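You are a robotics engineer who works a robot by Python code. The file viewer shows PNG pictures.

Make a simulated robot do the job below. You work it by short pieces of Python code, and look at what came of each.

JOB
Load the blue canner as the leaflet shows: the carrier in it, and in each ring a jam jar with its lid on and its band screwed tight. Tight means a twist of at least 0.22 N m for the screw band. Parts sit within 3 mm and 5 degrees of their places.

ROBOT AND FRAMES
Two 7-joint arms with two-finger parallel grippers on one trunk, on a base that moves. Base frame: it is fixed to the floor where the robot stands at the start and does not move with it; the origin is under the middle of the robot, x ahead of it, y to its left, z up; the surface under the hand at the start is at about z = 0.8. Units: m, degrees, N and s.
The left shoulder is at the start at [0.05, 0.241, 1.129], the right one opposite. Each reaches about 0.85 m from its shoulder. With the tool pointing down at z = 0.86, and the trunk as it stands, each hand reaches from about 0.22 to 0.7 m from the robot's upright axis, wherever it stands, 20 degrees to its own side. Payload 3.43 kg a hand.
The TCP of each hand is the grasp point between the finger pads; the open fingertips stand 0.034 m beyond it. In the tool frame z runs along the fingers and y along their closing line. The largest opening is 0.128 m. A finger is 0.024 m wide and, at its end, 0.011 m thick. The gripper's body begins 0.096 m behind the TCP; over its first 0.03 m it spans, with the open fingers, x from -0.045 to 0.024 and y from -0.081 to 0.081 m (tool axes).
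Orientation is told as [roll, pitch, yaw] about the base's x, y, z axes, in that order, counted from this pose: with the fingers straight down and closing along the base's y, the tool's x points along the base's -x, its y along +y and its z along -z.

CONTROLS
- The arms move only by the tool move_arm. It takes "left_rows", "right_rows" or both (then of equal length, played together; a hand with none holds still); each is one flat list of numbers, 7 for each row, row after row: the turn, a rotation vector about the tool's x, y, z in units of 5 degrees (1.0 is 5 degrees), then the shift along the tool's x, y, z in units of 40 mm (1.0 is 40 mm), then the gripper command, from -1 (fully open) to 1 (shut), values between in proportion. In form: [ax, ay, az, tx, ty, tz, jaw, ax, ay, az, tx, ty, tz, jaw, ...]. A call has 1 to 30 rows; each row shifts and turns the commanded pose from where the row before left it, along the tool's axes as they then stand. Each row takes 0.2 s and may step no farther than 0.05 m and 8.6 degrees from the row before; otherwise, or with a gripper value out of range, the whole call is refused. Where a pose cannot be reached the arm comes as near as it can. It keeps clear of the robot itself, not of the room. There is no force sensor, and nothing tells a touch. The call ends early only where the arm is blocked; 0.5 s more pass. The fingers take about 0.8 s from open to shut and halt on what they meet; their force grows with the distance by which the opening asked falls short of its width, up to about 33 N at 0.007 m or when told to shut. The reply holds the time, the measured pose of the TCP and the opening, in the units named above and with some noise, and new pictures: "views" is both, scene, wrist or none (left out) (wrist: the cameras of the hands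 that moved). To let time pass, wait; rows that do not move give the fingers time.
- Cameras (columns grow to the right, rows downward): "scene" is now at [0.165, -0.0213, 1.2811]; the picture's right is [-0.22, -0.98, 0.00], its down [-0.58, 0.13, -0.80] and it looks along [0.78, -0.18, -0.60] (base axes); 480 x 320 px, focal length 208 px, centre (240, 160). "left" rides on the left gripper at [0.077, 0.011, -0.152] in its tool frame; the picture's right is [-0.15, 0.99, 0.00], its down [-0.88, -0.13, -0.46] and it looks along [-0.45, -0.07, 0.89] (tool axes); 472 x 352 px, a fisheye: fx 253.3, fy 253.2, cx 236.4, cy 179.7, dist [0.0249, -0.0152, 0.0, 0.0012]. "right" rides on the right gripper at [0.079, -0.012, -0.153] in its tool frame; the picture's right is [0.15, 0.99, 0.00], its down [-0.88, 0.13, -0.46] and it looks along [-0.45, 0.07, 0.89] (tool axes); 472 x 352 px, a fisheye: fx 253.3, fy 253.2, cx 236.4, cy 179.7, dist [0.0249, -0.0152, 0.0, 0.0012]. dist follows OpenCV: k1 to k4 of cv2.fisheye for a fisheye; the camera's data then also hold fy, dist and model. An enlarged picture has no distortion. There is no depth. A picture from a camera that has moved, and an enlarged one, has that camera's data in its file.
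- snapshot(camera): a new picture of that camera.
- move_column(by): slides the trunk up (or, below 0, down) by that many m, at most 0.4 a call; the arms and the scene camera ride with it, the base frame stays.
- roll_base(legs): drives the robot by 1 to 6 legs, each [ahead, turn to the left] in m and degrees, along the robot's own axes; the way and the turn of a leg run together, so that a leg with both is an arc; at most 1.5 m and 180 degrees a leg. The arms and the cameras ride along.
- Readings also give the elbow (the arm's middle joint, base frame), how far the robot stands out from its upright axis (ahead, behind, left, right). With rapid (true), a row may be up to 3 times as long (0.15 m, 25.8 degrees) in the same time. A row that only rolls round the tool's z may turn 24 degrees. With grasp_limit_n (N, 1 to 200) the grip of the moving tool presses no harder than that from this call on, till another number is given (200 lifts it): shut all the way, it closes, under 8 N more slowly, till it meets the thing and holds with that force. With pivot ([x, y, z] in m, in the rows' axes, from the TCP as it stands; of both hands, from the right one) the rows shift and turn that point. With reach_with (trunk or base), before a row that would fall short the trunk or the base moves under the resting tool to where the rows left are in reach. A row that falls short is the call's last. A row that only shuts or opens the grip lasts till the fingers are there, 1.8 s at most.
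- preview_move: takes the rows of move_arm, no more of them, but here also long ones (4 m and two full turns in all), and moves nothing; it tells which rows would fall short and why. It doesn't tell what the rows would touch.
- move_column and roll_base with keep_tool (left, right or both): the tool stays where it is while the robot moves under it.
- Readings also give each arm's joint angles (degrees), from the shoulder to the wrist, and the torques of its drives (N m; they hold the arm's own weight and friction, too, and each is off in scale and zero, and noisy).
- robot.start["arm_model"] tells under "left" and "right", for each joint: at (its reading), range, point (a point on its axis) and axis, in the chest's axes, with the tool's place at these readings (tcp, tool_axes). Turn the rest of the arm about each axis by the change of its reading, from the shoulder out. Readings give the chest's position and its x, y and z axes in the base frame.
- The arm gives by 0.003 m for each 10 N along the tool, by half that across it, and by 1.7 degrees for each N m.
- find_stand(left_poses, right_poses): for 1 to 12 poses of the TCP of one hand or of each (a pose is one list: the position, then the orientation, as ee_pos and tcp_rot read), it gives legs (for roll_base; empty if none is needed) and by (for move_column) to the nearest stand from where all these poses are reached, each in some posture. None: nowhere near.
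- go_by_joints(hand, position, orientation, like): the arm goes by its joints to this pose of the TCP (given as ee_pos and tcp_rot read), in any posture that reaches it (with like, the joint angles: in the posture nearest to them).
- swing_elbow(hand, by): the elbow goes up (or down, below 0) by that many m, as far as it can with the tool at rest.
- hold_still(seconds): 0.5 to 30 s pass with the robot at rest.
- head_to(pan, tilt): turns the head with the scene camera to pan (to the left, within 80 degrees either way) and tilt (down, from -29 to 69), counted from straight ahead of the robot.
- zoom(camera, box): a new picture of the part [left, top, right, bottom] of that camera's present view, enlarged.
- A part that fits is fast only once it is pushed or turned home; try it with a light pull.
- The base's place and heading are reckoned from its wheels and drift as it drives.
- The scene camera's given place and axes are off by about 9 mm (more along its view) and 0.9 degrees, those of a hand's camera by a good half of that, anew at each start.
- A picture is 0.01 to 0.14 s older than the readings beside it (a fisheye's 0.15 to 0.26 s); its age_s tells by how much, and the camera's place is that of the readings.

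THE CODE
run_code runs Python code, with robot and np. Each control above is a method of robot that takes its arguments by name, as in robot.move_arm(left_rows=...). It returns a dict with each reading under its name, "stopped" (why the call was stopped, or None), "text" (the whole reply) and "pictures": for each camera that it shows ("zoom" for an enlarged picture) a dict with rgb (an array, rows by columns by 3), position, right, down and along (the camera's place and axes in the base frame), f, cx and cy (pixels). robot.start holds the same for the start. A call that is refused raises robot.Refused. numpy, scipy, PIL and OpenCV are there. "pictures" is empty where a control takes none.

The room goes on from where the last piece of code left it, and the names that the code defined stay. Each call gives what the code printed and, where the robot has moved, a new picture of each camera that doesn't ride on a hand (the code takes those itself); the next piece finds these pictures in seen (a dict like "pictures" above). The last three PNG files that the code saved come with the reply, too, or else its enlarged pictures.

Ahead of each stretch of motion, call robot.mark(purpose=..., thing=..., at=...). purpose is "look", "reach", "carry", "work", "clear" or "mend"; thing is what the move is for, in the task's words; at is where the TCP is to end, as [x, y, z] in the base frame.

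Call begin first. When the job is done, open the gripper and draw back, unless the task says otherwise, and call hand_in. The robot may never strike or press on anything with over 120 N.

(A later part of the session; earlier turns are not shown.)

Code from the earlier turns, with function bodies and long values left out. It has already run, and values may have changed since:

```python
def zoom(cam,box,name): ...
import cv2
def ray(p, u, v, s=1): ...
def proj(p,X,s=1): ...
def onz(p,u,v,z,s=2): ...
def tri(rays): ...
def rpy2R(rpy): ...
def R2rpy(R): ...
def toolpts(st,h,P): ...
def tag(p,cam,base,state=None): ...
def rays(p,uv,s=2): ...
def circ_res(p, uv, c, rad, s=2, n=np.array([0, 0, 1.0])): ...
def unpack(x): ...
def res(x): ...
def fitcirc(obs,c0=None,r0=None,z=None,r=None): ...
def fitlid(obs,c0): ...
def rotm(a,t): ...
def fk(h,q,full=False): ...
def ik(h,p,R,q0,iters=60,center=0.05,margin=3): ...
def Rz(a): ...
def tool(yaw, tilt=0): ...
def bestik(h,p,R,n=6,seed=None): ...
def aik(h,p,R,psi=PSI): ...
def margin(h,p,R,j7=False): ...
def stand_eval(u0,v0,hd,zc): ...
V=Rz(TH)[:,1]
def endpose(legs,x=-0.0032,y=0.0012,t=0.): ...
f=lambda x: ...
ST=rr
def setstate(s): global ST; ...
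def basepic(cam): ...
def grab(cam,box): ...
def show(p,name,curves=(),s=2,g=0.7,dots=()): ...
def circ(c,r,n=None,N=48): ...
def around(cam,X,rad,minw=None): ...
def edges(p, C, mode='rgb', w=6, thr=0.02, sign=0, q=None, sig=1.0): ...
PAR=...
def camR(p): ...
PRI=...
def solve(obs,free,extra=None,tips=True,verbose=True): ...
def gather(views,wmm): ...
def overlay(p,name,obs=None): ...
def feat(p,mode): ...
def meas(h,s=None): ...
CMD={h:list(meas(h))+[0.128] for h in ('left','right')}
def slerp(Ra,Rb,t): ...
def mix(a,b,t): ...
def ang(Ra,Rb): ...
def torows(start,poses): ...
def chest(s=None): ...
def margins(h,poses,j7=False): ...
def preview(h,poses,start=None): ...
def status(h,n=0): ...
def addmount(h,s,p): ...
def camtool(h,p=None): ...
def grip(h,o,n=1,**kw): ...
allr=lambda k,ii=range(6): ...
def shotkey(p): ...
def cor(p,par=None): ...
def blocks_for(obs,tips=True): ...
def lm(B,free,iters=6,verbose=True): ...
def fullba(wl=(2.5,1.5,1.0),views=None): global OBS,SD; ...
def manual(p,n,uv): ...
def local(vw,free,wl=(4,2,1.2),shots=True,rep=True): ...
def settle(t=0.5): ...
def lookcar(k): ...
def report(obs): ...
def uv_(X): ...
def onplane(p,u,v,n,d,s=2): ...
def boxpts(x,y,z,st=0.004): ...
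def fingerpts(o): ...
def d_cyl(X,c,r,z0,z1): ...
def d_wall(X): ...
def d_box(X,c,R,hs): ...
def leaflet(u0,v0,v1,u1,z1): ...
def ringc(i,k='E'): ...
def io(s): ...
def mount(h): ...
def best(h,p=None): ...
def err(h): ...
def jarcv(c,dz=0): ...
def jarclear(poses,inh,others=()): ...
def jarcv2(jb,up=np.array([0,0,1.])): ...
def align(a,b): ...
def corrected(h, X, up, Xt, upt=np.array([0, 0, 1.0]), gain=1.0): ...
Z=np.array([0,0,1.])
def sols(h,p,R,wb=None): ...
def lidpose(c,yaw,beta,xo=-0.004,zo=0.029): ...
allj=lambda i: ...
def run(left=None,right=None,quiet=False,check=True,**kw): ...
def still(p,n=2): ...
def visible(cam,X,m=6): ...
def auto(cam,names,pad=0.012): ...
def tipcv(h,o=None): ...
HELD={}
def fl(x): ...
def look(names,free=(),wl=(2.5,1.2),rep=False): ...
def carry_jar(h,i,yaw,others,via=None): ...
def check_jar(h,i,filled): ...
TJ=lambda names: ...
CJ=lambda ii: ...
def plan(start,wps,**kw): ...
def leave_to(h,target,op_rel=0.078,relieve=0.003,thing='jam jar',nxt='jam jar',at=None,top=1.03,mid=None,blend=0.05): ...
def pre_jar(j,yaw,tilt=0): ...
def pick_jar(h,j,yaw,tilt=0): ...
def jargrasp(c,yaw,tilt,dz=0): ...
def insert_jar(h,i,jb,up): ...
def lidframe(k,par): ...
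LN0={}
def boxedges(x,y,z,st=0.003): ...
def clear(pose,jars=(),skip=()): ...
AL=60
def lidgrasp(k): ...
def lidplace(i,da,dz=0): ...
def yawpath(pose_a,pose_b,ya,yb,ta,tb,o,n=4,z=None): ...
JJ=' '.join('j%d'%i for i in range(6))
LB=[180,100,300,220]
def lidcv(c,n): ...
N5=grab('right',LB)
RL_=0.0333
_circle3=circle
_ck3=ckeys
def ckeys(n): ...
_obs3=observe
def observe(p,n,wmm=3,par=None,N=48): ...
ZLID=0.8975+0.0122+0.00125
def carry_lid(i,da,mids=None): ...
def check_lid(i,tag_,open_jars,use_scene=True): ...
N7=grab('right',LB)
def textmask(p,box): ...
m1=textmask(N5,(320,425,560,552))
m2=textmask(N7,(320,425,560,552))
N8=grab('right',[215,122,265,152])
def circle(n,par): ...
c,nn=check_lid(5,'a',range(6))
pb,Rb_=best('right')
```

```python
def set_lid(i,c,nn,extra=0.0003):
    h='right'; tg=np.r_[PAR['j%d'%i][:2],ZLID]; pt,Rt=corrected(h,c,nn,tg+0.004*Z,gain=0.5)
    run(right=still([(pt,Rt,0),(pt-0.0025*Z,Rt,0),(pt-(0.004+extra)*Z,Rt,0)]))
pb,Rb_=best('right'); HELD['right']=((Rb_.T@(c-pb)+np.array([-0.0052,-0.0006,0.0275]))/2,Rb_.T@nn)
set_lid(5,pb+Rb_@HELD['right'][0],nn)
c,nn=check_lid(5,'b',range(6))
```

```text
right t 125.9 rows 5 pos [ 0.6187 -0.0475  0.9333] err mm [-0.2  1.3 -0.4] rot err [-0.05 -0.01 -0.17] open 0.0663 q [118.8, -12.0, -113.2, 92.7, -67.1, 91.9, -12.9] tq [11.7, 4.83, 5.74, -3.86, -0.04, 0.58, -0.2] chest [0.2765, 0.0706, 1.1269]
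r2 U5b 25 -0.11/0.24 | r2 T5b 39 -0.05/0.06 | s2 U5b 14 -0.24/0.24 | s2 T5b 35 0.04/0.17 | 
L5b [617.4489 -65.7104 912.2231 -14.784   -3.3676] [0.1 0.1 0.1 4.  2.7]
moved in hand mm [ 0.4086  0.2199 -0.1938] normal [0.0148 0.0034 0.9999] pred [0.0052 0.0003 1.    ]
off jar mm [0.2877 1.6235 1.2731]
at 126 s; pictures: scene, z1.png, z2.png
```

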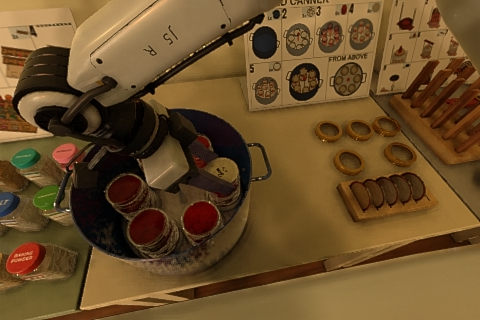

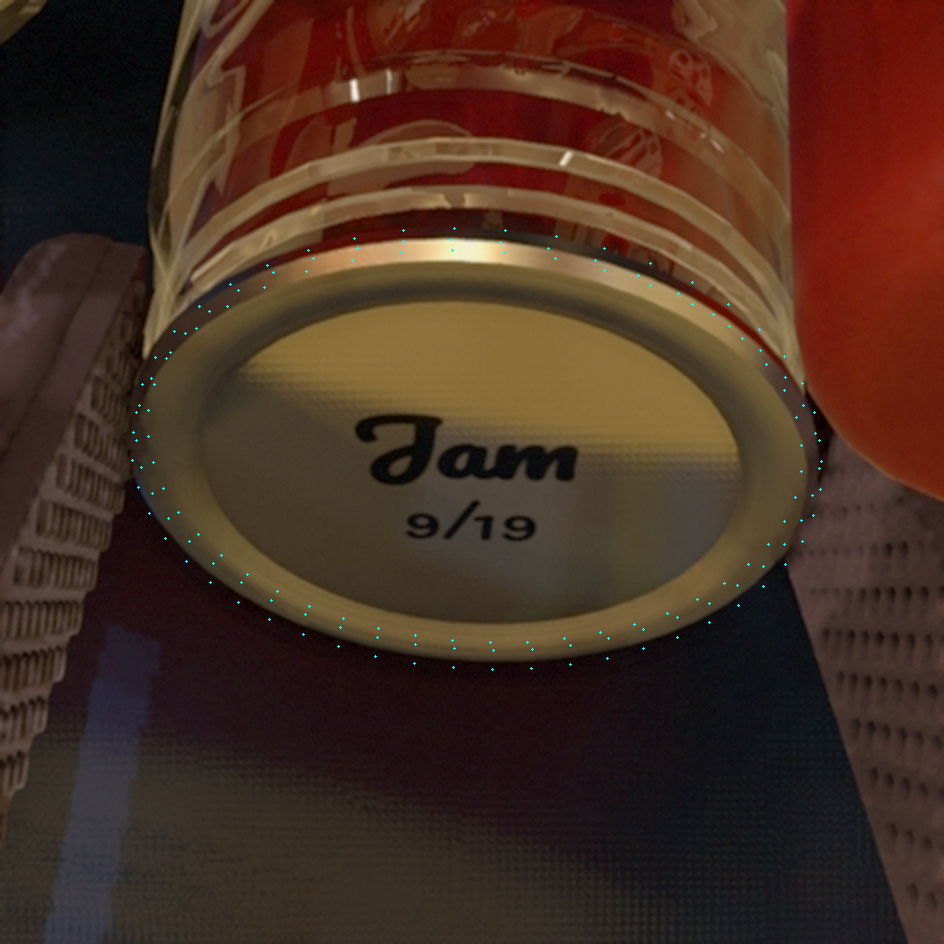

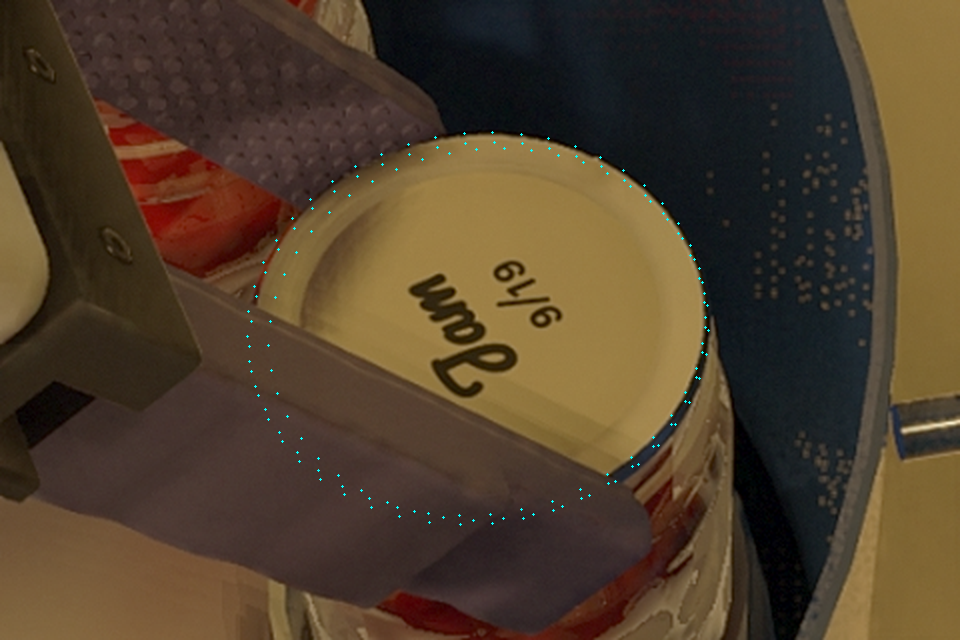

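```python
def nudge(h,d,n=2):
    p,R,o=CMD[h]; run(**{h:still([(p+np.array(d),R,o)],n)})
tg=np.r_[PAR['j5'][:2],ZLID]
nudge('right',(tg-c)+[0,0,-0.0002])
c,nn=check_lid(5,'c',range(6))
```

```text
right t 126.6 rows 3 pos [ 0.6181 -0.0486  0.9325] err mm [-0.5  1.8  0.3] rot err [-0.15 -0.   -0.17] open 0.0663 q [118.7, -11.9, -113.4, 92.8, -67.3, 91.8, -12.9] tq [11.66, 5.66, 5.18, -3.5, -0.06, 0.28, -0.17] chest [0.2764, 0.0707, 1.1269]
r2 U5c 29 0.10/0.17 | r2 T5c 39 -0.00/0.04 | s2 U5c 13 -0.06/0.07 | s2 T5c 33 -0.04/0.05 | 
L5c [618.163  -67.0819 910.1817  -5.1131 -22.1815] [0.1 0.1 0.1 3.7 2.6]
moved in hand mm [ 0.0112  0.1958 -0.307 ] normal [0.0051 0.0222 0.9997] pred [0.0054 0.0036 1.    ]
off jar mm [ 1.0019  0.2519 -0.7683]
at 127 s; pictures: scene, z1.png, z2.png
```

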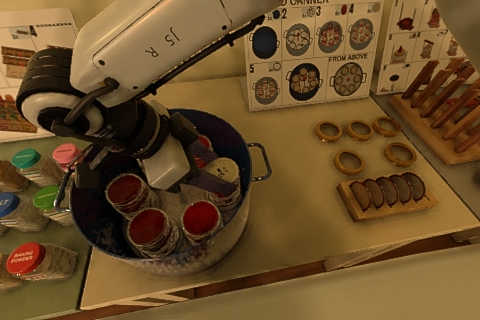

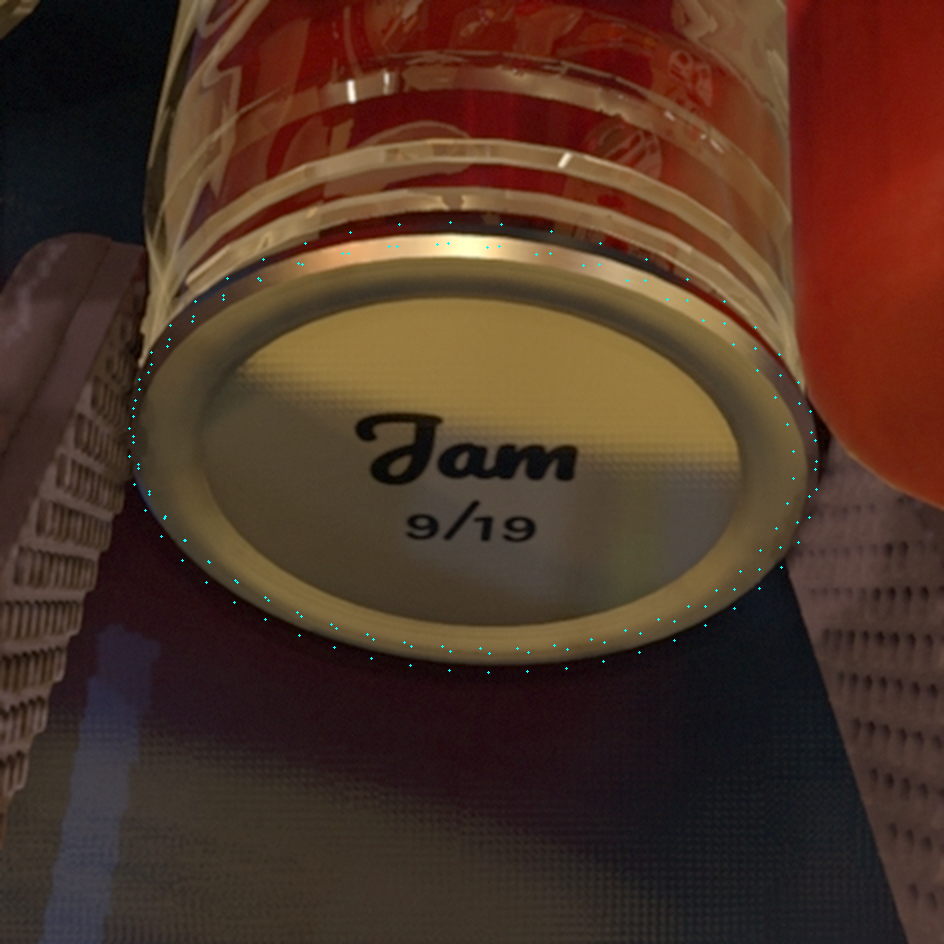

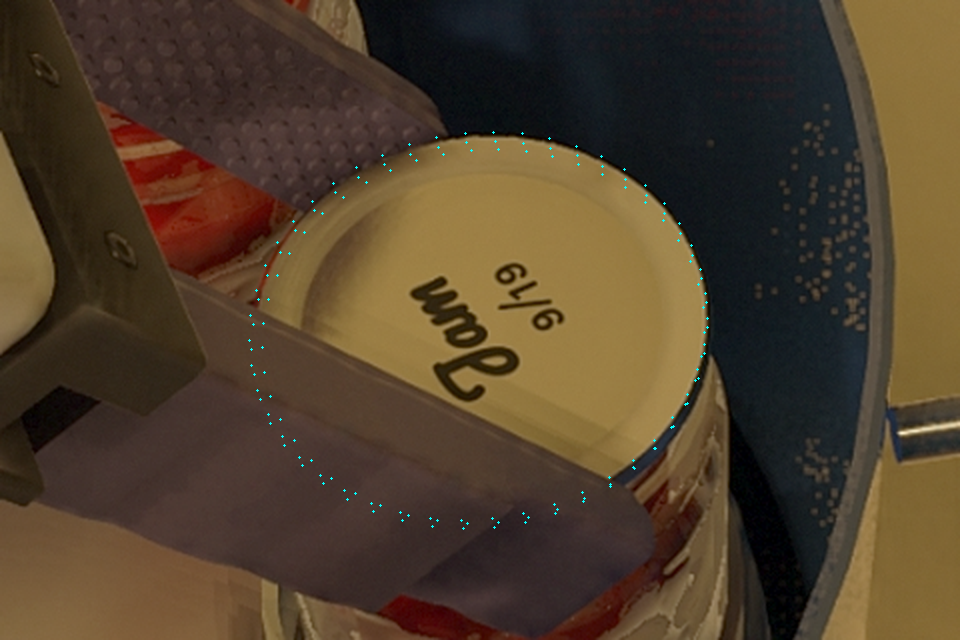

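```python
j=PAR['j5']; cv=[circ(np.r_[j[:2],z_+0.0122],r_,N=90) for z_,r_ in [(0.872,0.0357),(0.84,0.0357),(0.8975,0.0322)]]
a=around('right',np.r_[j[:2],0.895],0.05); b=around('scene',np.r_[j[:2],0.89],0.055)
show(a,'z1.png',cv); show(b,'z2.png',cv)
print({k:np.round(v*1000,1) for k,v in PAR.items() if k.startswith('sh') and float(k.split('_')[2])>124})
vw=auto('right','can '+JJ); print([(n,len(observe(p,n,1.2))) for p,n in vw]); show(basepic('right'),'z3.png',[circ(*circle(n,PAR)) for n in JJ.split()]+[circ(*circle('can',PAR),N=150)])
```

```text
{'sh_right_124.8': array([-0.2, -1.3,  0. ,  0.2, -0.4, -0. ]), 'sh_scene_124.8': array([ 0.1,  0.1,  0.4, -0.2, -0.6, -0.7]), 'sh_right_125.9': array([ 0.5,  0.7, -0.7, -0.4,  0.9, -0.7]), 'sh_scene_125.9': array([ 0.1,  0.1,  0.5, -0.5, -0.2, -0.4]), 'sh_right_126.6': array([ 0.2,  0.3,  0. , -1.2,  0.1,  0.7]), 'sh_scene_126.6': array([ 0.1,  0. ,  0.4, -0.4, -0.3, -0.7])}
[('can', 24), ('j0', 24), ('j1', 24), ('j4', 26), ('j5', 3)]
at 127 s; pictures: z1.png, z2.png, z3.png
```

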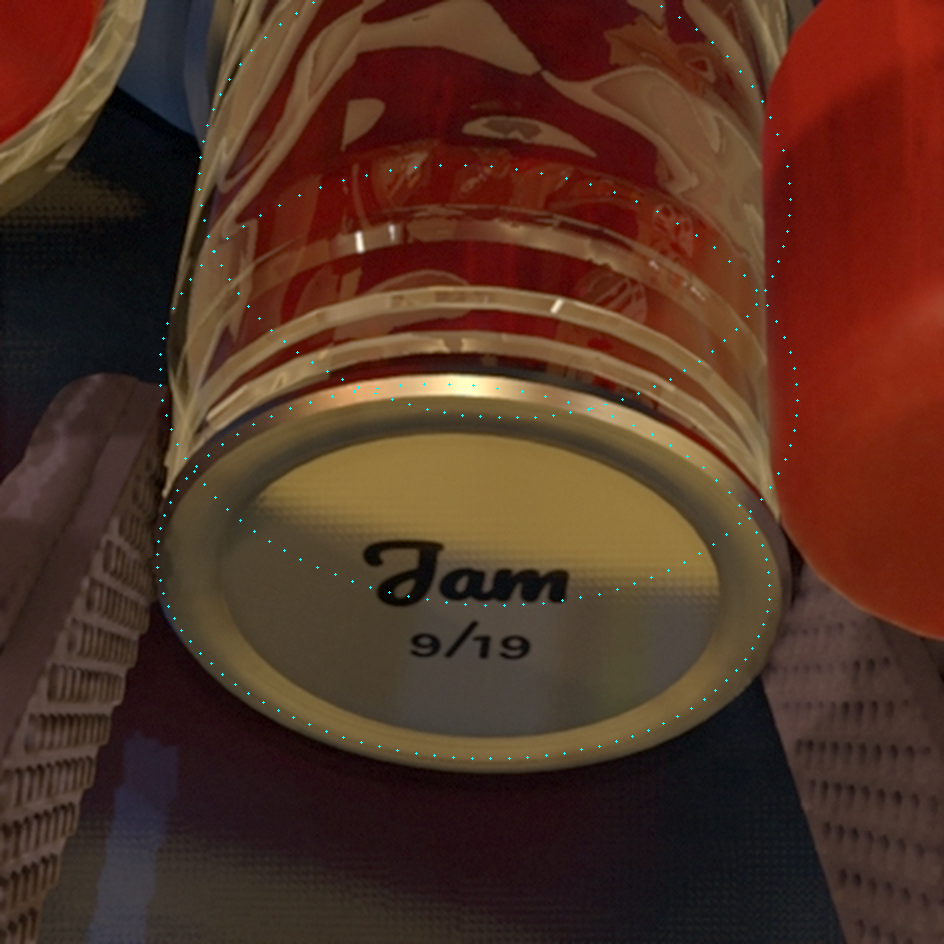

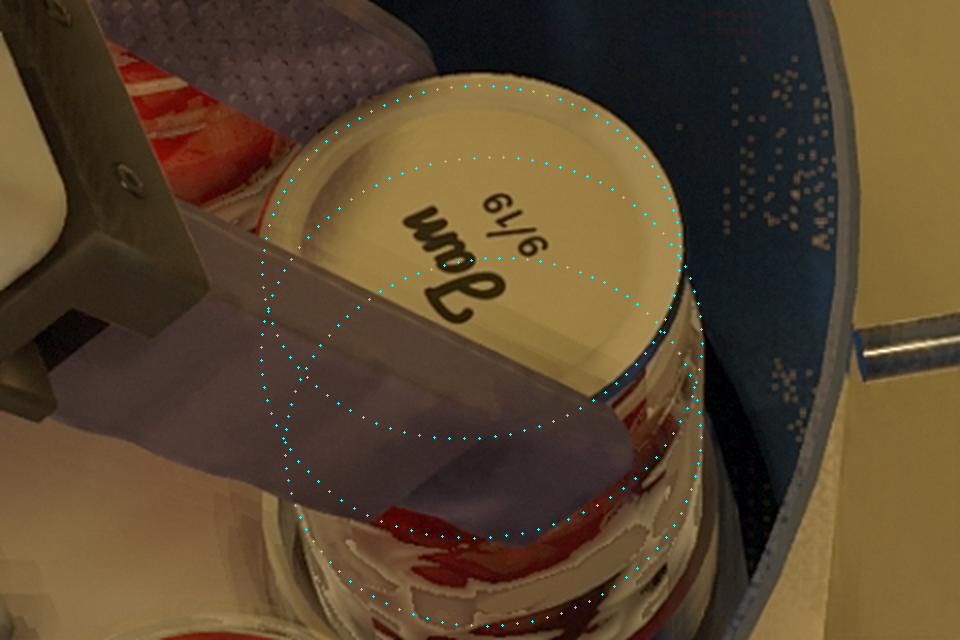

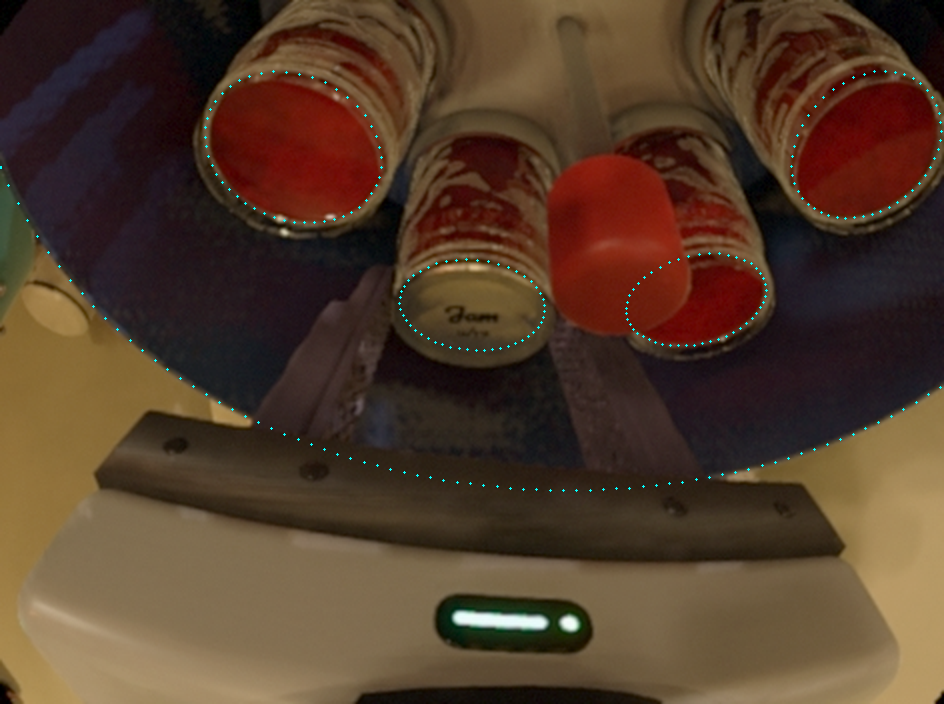

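```python
def to_lid(k,mids=None,op_rel=0.075):
    h='right'; c0,R0_=CMD[h][:2]; g,Rg=lidgrasp(k)
    robot.mark(purpose='clear',thing='lid',at=fl(np.r_[c0[:2],1.05]))
    run(right=[(c0,R0_,op_rel)],quiet=True)
    p=plan(CMD[h],[(np.r_[c0[:2],1.05],R0_,op_rel,0.04)]+(mids or [])+[(g+0.12*Z,Rg,0.086,0.06),(g+0.04*Z,Rg,0.086,0.02),(g+0.004*Z+0.001*V,Rg,0.086,0,0.55)],vend=0.15)
    cl=[min(list(clear(x,skip=('rack','table')).values())+[99]) for x in p]; print(len(p),cl); assert min(cl)>5
    robot.mark(purpose='reach',thing='lid',at=fl(g))
    run(right=still(p))
def lid_on_jar(i,open_jars,cams=('scene',)):
    k='L%dz'%i; LN0[k]=Z.copy(); PAR[k]=np.r_[PAR['j%d'%i][:2],ZLID,0,0]; PRI[k]=(PAR[k].copy(),np.array([.003,.003,.0007,.03,.03]))
    nm='U%dz T%dz'%(i,i); vw=[(around(c_,PAR[k][:3],0.05),nm) for c_ in cams if visible(c_,PAR[k][:3])]
    local(vw,[k],wl=(2,1,0.6),shots=False,rep=True); c,nn=lidframe(k,PAR); print('lid',i,'off jar mm',(c-np.r_[PAR['j%d'%i][:2],ZLID])*1000,nn)
    j=PAR['j%d'%i]; show(vw[0][0],'z1.png',[circ(c,RL_,nn)]+[circ(np.r_[j[:2],0.872+0.0122],0.0357),circ(np.r_[j[:2],0.85],0.0357)])
def check_rack(k,open_jars):
    js=' '.join('j%d'%i for i in open_jars)
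    look({'right':'b1 b2 b3 b4 b5','scene':'b1 b2 b3 b4 b5 can '+js,'left':'can '+js})
    pb,Rb_=best('right'); inh=Rb_.T@(PAR['L%d'%k][:3]-pb); print('lid centre in hand',inh)
    a=grab('right',LB); show(a,'z2.png',lidcv(PAR['L%d'%k][:3],-V)); b=around('scene',PAR['L%d'%k][:3]+[0,0,0.005],0.055); show(b,'z3.png',[circ(*circle('s%d'%k,PAR))]+tipcv('right'))
    return pb,Rb_
to_lid(1)
pb,Rb_=check_rack(1,[0,1,2,3,4]); lid_on_jar(5,[0,1,2,3,4],('scene',))
```

```text
19 [21, 21, 99, 99, 99, 99, 99, 99, 99, 99, 99, 99, 99, 99, 99, 99, 24, 23, 23]
right t 131.7 rows 21 pos [ 0.4085 -0.4644  0.8594] err mm [-0.9  1.6 -1.4] rot err [-0.4   0.08  0.11] open 0.0865 q [101.6, 91.2, -131.4, 72.0, -26.9, 92.6, -125.3] tq [5.83, -3.37, 7.17, -0.67, 0.57, 0.63, -0.11] chest [0.2771, 0.0697, 1.1283]
lid centre in hand [-0.0079 -0.0003  0.029 ]
s2 U5z 27 0.01/0.16 | s2 T5z 35 -0.06/0.12 | 
L5z [617.472  -66.8954 910.8009  -6.063  -47.5217] [ 0.4  0.2  0.6  9.2 11.2]
lid 5 off jar mm [ 0.3108  0.4385 -0.1491] [0.0061 0.0475 0.9989]
at 132 s; pictures: scene, z2.png, z3.png, z1.png
```

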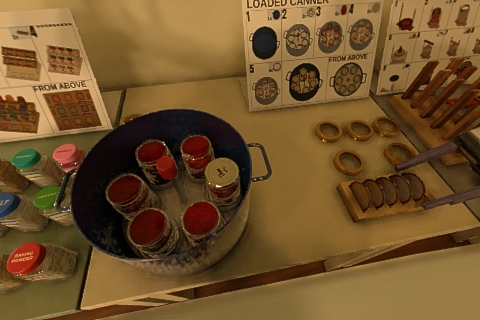

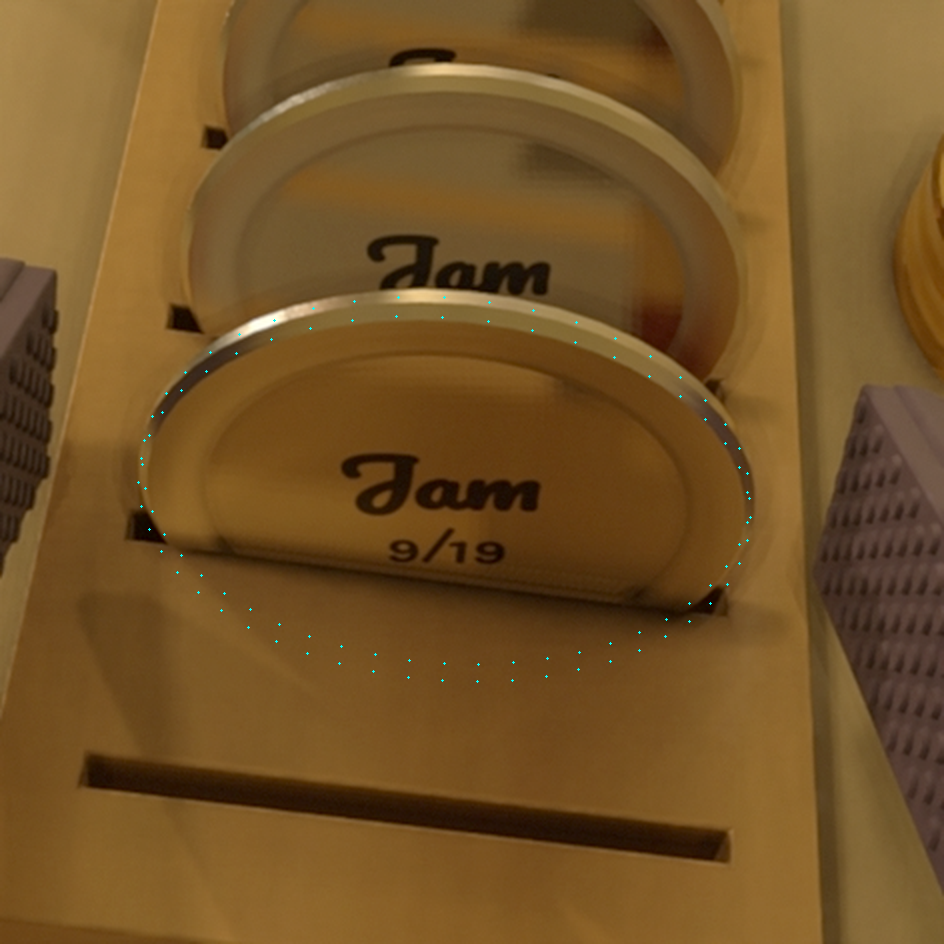

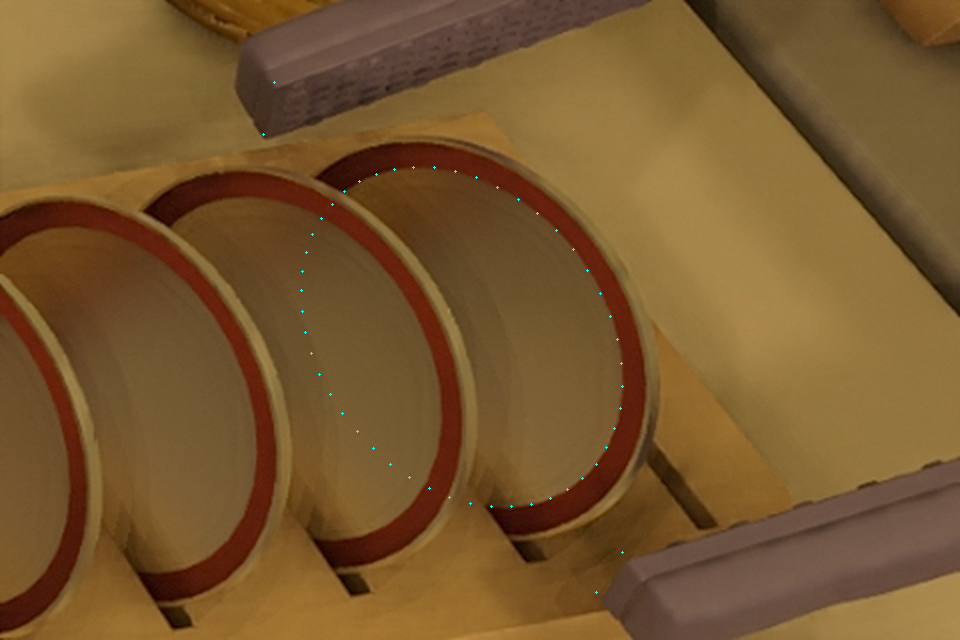

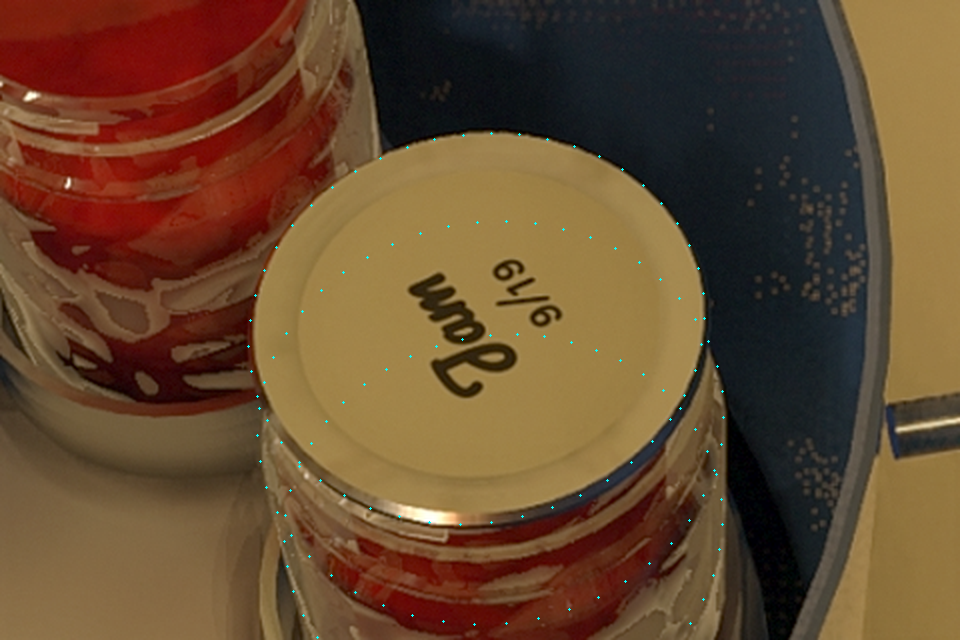

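```python
CP=np.array([-0.0045,0,0.0278])
def grip_lid(k,pb,Rb_):
    d=PAR['L%d'%k][:3]-(pb+Rb_@CP); c0,R,o=CMD['right']
    run(right=[(c0+d,R,o),(c0+d,R,0.0)],grasp_limit_n=14)
    settle(0.5); print('opening',ST['right_opening']); assert 0.064<ST['right_opening']<0.069
    a=grab('right',LB); m=textmask(a,(300,400,580,570)); sh,pk=cv2.phaseCorrelate(textmask(N5,(300,400,580,570)),m); print('text shift px',sh,pk)
    # in-hand place: the first lid's, moved by the shift of the print, along the rack's up direction
    look({'right':'b1 b2 b3 b4 b5','scene':'b1 b2 b3 b4 b5 can'})
    pb,Rb_=best('right'); inh=Rb_.T@(PAR['L%d'%k][:3]-pb); print('in hand',inh)
    HELD['right']=(inh*[1,0,1]+[0,-0.0003,0],Rb_.T@(-V)); return a
aG=grip_lid(1,pb,Rb_)
carry_lid(0,17)
c,nn=check_lid(0,'a',[0,1,2,3,4])
```

```text
right t 133.4 rows 2 pos [ 0.4089 -0.4666  0.8569] err mm [ 0.   0.  -0.5] rot err [-0.41  0.03  0.13] open 0.0662 q [101.1, 90.8, -131.8, 71.5, -26.4, 92.3, -126.0] tq [5.51, -4.79, 6.63, -1.37, 0.74, 0.76, -0.17] chest [0.2772, 0.0696, 1.1283]
opening 0.0664
text shift px (0.17939679707831147, -2.0727960816238067) 0.9531012182103263
in hand [-0.005  -0.0002  0.0288]
23 [23, 24, 364, 353, 321, 287, 254, 222, 190, 159, 129, 100, 76, 57, 47, 35, 36, 53, 54, 26, 17, 17, 17]
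right t 139.0 rows 25 pos [ 0.6932 -0.0389  0.9425] err mm [ 0.5 -1.2  0.2] rot err [-0.2  -0.04 -0.22] open 0.0664 q [115.5, -0.4, -108.3, 106.2, -97.5, 79.9, -61.3] tq [12.92, 4.42, 7.22, -3.33, -0.29, 0.45, -0.24] chest [0.2773, 0.0697, 1.1287]
r2 U0a 29 0.00/0.09 | r2 T0a 41 0.00/0.05 | s2 U0a 18 -0.00/0.11 | 
L0a [707.5592 -48.1412 921.0825  -5.513   -6.7102] [0.4 0.2 0.3 3.7 3.8]
moved in hand mm [-1.8438  0.537   0.728 ] normal [0.0055 0.0067 1.    ] pred [-0.004   0.0012  1.    ]
off jar mm [-1.0986 -0.4554 10.1325]
at 139 s; pictures: scene, z1.png, z2.png
```

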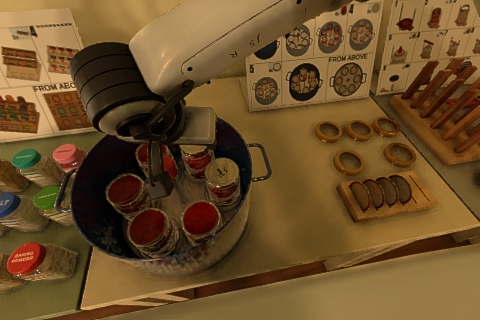

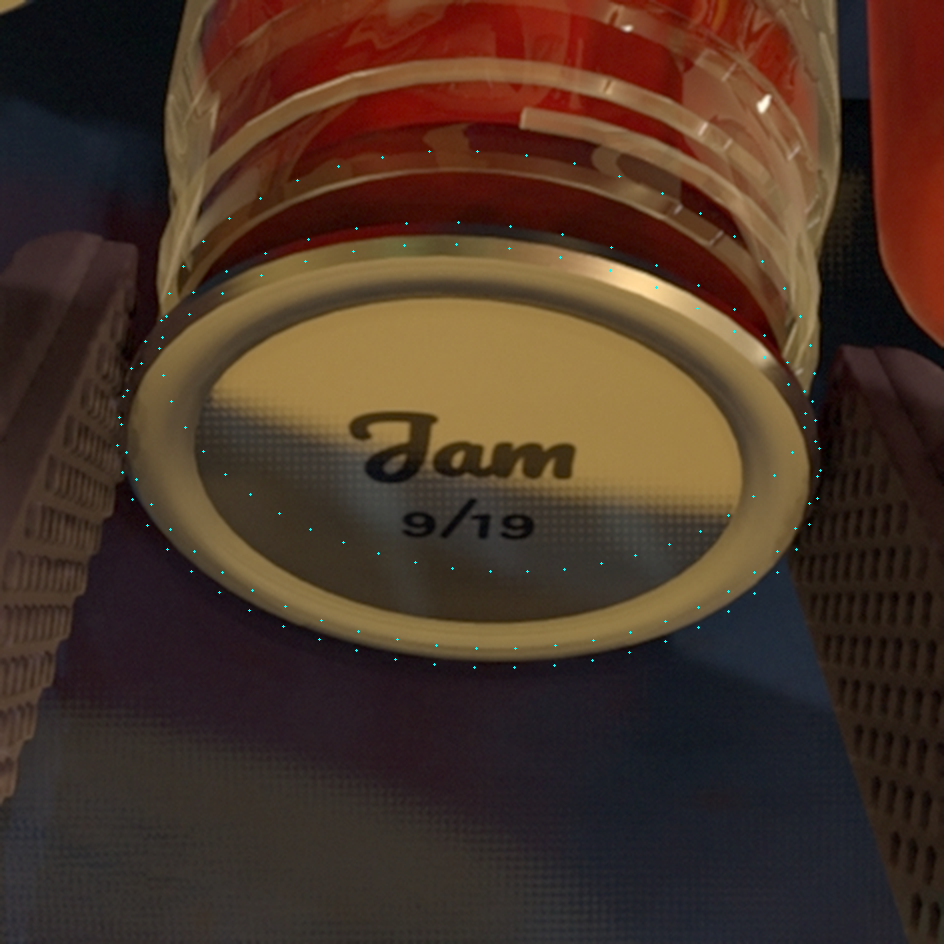

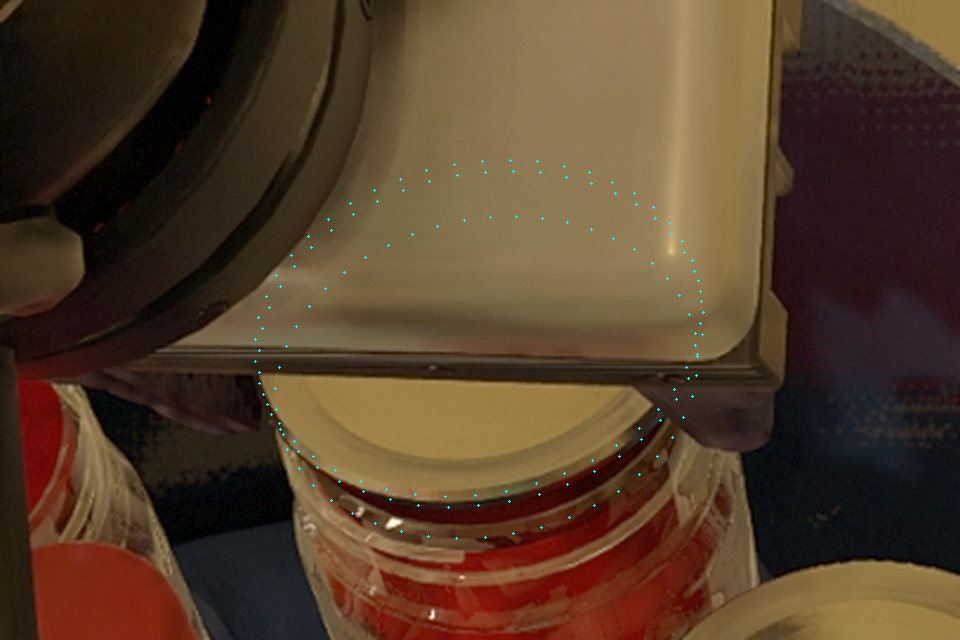

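```python
RL_=0.0335
c,nn=check_lid(0,'a',[0,1,2,3,4])
pb,Rb_=best('right'); HELD['right']=(Rb_.T@(c-pb),HELD['right'][1]); print(HELD['right'])
def set_lid(i,c,nn,extra=0.0):
    h='right'; tg=np.r_[PAR['j%d'%i][:2],ZLID]; e=best(h)[0]-CMD[h][0]
    pt,Rt=corrected(h,c,nn,tg+0.004*Z,gain=0.5); pt=pt+0.5*(e-np.array([-0.0002,0.0005,-0.0004]))
    run(right=still([(pt,Rt,0),(pt-0.002*Z,Rt,0),(pt-(0.003+extra)*Z,Rt,0)]))
set_lid(0,c,Rb_@HELD['right'][1])
c,nn=check_lid(0,'b',[0,1,2,3,4])
```

```text
r2 U0a 27 0.01/0.08 | r2 T0a 37 0.01/0.05 | s2 U0a 20 -0.01/0.10 | 
L0a [708.0293 -48.1883 920.6648  -6.8773  -6.0399] [0.4 0.2 0.3 3.6 3.8]
moved in hand mm [-1.2238  0.2803  0.2586] normal [0.0069 0.006  1.    ] pred [-0.0048  0.0013  1.    ]
off jar mm [-0.6284 -0.5025  9.7148]
(array([-0.0041, -0.0007,  0.0279]), array([-0.504 , -0.0019, -0.8637]))
right t 140.1 rows 5 pos [ 0.6933 -0.039   0.934 ] err mm [-0.5 -1.2  0. ] rot err [-0.23 -0.18 -0.22] open 0.0664 q [114.6, -0.9, -109.1, 106.0, -98.5, 79.3, -60.8] tq [12.8, 4.13, 7.22, -2.76, -0.31, 0.34, -0.2] chest [0.2772, 0.0696, 1.1287]
r2 U0b 28 0.00/0.11 | r2 T0b 40 0.03/0.14 | s2 U0b 23 0.08/0.11 | s2 T0b 10 -0.46/0.46 | 
L0b [709.1077 -47.7793 912.0126 -16.1811  -4.1077] [0.3 0.2 0.3 3.4 3.7]
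moved in hand mm [-0.9641  0.2714  0.7166] normal [0.0162 0.0041 0.9999] pred [-0.0009  0.0017  1.    ]
off jar mm [ 0.45   -0.0935  1.0626]
at 140 s; pictures: scene, z1.png, z2.png
```

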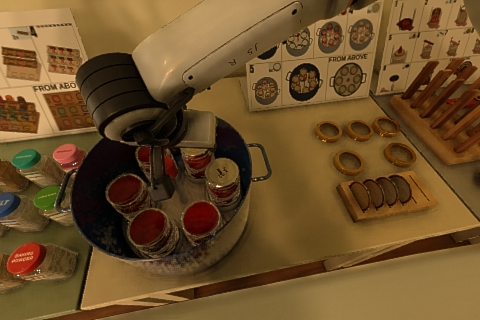

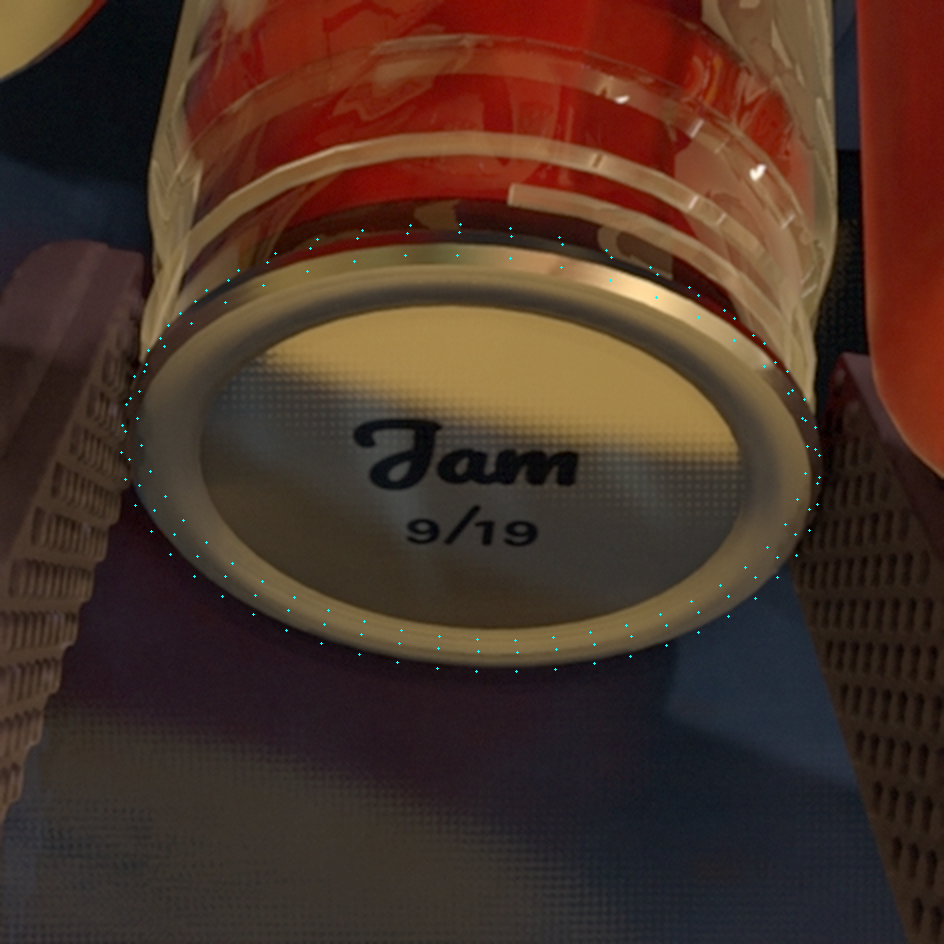

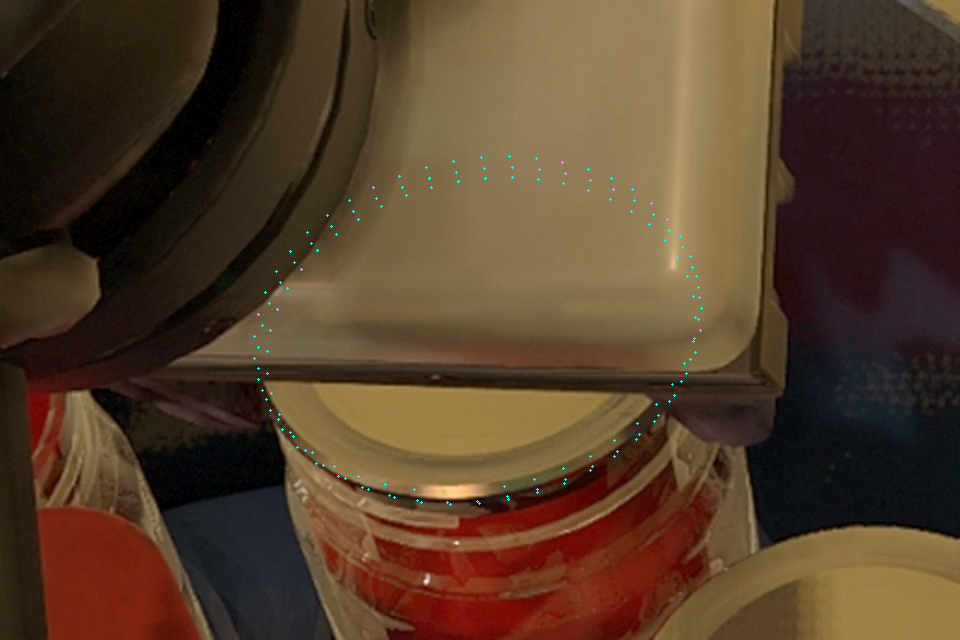

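```python
def touch(i,c,g=0.7):
    d=np.r_[PAR['j%d'%i][:2],ZLID]-c; nudge('right',[g*d[0],g*d[1],d[2]],1)
touch(0,c)
to_lid(2)
pb,Rb_=check_rack(2,[1,2,3,4]); lid_on_jar(0,[1,2,3,4],('scene','left'))
```

```text
right t 141.0 rows 2 pos [ 0.6933 -0.0393  0.9341] err mm [-0.2 -1.6  1.2] rot err [ 0.02 -0.09 -0.12] open 0.0664 q [114.5, -0.8, -109.1, 106.0, -98.4, 79.2, -60.8] tq [11.62, 3.6, 6.94, -3.18, -0.17, 0.26, -0.23] chest [0.2772, 0.0697, 1.1287]
22 [20, 20, 99, 99, 99, 36, 99, 99, 99, 99, 99, 99, 99, 99, 99, 99, 99, 99, 99, 25, 23, 23]
right t 146.8 rows 24 pos [ 0.4188 -0.4345  0.8594] err mm [-1.   0.4 -1.5] rot err [-0.09  0.03 -0.4 ] open 0.0863 q [87.5, 93.6, -116.0, 80.9, -27.7, 87.1, -121.0] tq [5.47, 1.32, 7.66, 0.05, 0.59, 0.55, -0.15] chest [0.2777, 0.0706, 1.1255]
lid centre in hand [-0.0077 -0.001   0.0284]
s2 U0z 31 -0.10/0.29 | s2 T0z 39 0.08/0.09 | l2 U0z 25 0.03/0.13 | l2 T0z 37 -0.14/0.14 | 
L0z [708.4142 -47.5215 910.5711   7.0261 -21.6198] [0.1 0.1 0.2 5.6 5.3]
lid 0 off jar mm [-0.2435  0.1643 -0.3789] [-0.007   0.0216  0.9997]
at 147 s; pictures: scene, z2.png, z3.png, z1.png
```

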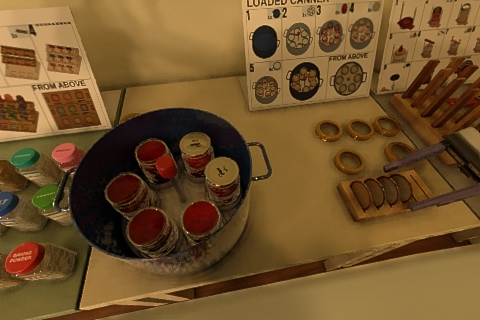

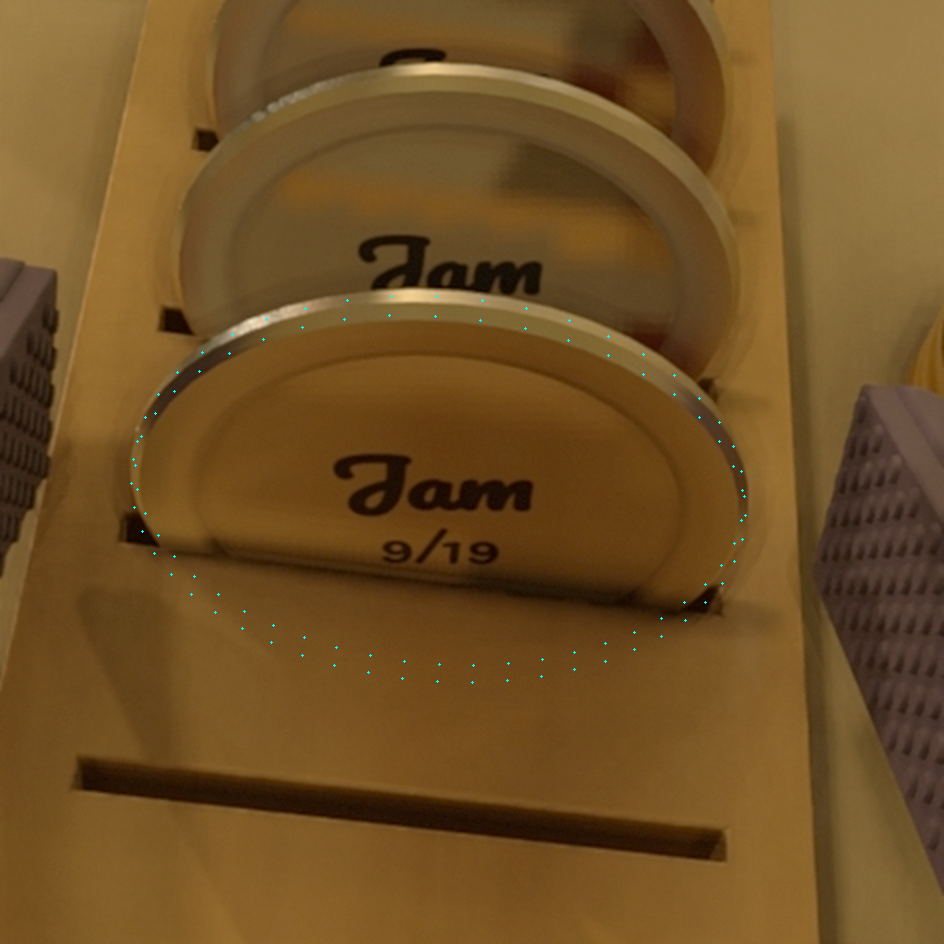

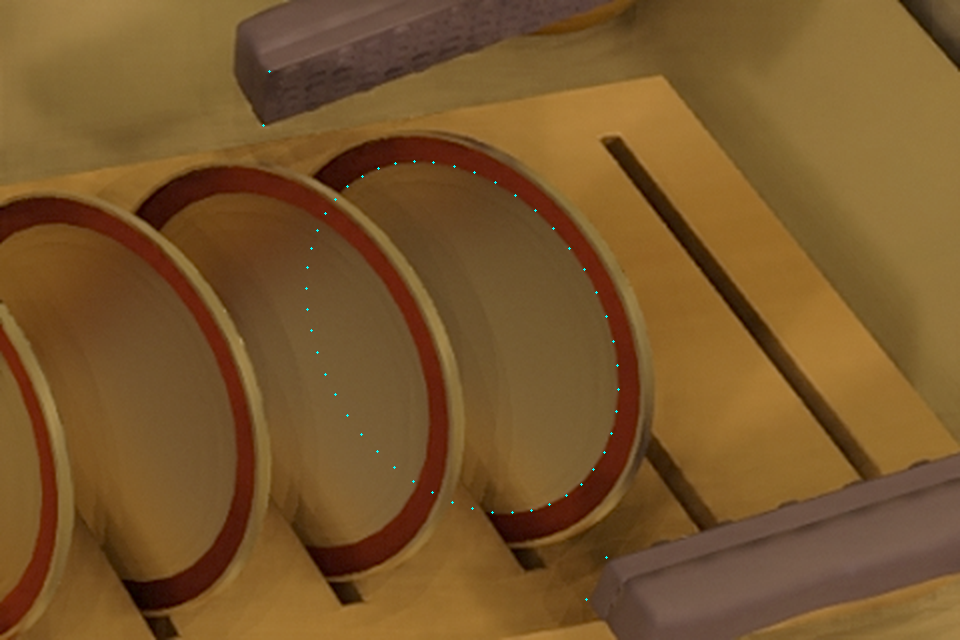

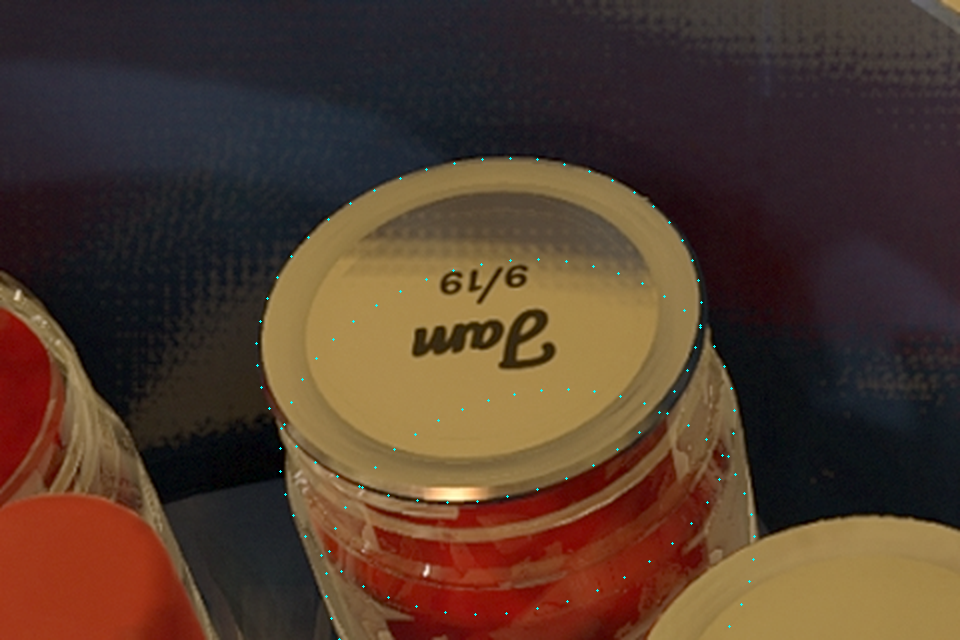

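```python
c0,R0_=CMD['right'][:2]
for i,da in [(1,17),(1,-15),(2,-18),(2,18),(3,17),(3,-17),(4,-17)]:
    t,Rt=lidplace(i,da,0.009)
    p=plan((c0,R0_,0),[(c0+0.13*Z+0.01*V,R0_,0,0.06),(np.r_[t[:2],1.045],Rt,0,0.03),(t,Rt,0)])
    print(i,da,len(p),round(ang(R0_,Rt)),preview('right',p))
```

```text
1 17 27 150 every row is in reach
1 -15 24 129 every row is in reach
2 -18 29 168 every row is in reach
2 18 29 167 every row is in reach
3 17 24 127 every row is in reach
3 -17 27 150 every row is in reach
4 -17 22 112 every row is in reach
at 147 s; pictures: scene
```

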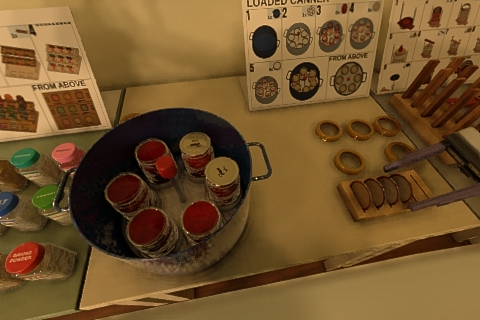

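```python
def grip_lid(k,pb,Rb_):
    d=PAR['L%d'%k][:3]-(pb+Rb_@CP); c0,R,o=CMD['right']
    run(right=[(c0+d,R,o),(c0+d,R,0.0)],grasp_limit_n=14)
    settle(0.5); print('opening',ST['right_opening']); assert 0.064<ST['right_opening']<0.069
    a=grab('right',LB); m=textmask(a,(300,400,580,570)); sh,pk=cv2.phaseCorrelate(textmask(N5,(300,400,580,570)),m); print('text shift px',sh,pk)
    look({'right':'b1 b2 b3 b4 b5','scene':'b1 b2 b3 b4 b5 can'})
    pb,Rb_=best('right'); inh=Rb_.T@(PAR['L%d'%k][:3]-pb); print('in hand',inh)
    HELD['right']=(inh*[1,0,1]+[0.0007,-0.0005,-0.0008],Rb_.T@(-V)); return a
def slipcheck(aG):
    sh,pk=cv2.phaseCorrelate(textmask(aG,(300,400,580,570)),textmask(grab('right',LB),(300,400,580,570))); print('slip px',np.round(sh,2),round(pk,2))
aG=grip_lid(2,pb,Rb_)
carry_lid(1,-17); slipcheck(aG)
c,nn=check_lid(1,'a',[1,2,3,4])
```

```text
right t 148.4 rows 2 pos [ 0.4195 -0.4343  0.8568] err mm [ 1.   1.3 -1. ] rot err [-0.09  0.03 -0.4 ] open 0.066 q [87.2, 93.5, -116.2, 80.7, -27.6, 87.0, -121.5] tq [5.06, 0.69, 7.14, -0.49, 0.73, 0.66, -0.17] chest [0.2777, 0.0706, 1.1255]
opening 0.066
text shift px (-0.12310361195474684, -0.12024360358924469) 0.9950315645005968
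in hand [-0.0058  0.0003  0.0285]
25 [24, 27, 333, 321, 289, 256, 223, 190, 159, 128, 98, 71, 48, 32, 23, 21, 34, 56, 53, 57, 55, 27, 17, 17, 17]
right t 154.6 rows 27 pos [0.7206 0.0422 0.9408] err mm [ 0.5 -1.2 -0.6] rot err [-0.02 -0.28  0.03] open 0.066 q [111.3, -4.4, -104.4, 100.5, -103.1, 71.3, -84.3] tq [12.0, 3.07, 7.15, -3.06, -0.42, 0.1, -0.16] chest [0.2777, 0.0707, 1.1252]
slip px [-0.08  0.  ] 0.94
r2 U1a 30 -0.08/0.19 | r2 T1a 41 -0.03/0.08 | s2 U1a 16 0.16/0.22 | s2 T1a 14 -0.03/0.22 | 
L1a [738.6088  41.8351 917.1522 -15.3939 -29.2199] [0.3 0.1 0.3 3.2 3.8]
moved in hand mm [ 1.3143  0.4519 -1.527 ] normal [0.0154 0.0292 0.9995] pred [-0.0016  0.0004  1.    ]
off jar mm [0.2401 0.4852 6.2022]
at 155 s; pictures: scene, z1.png, z2.png
```

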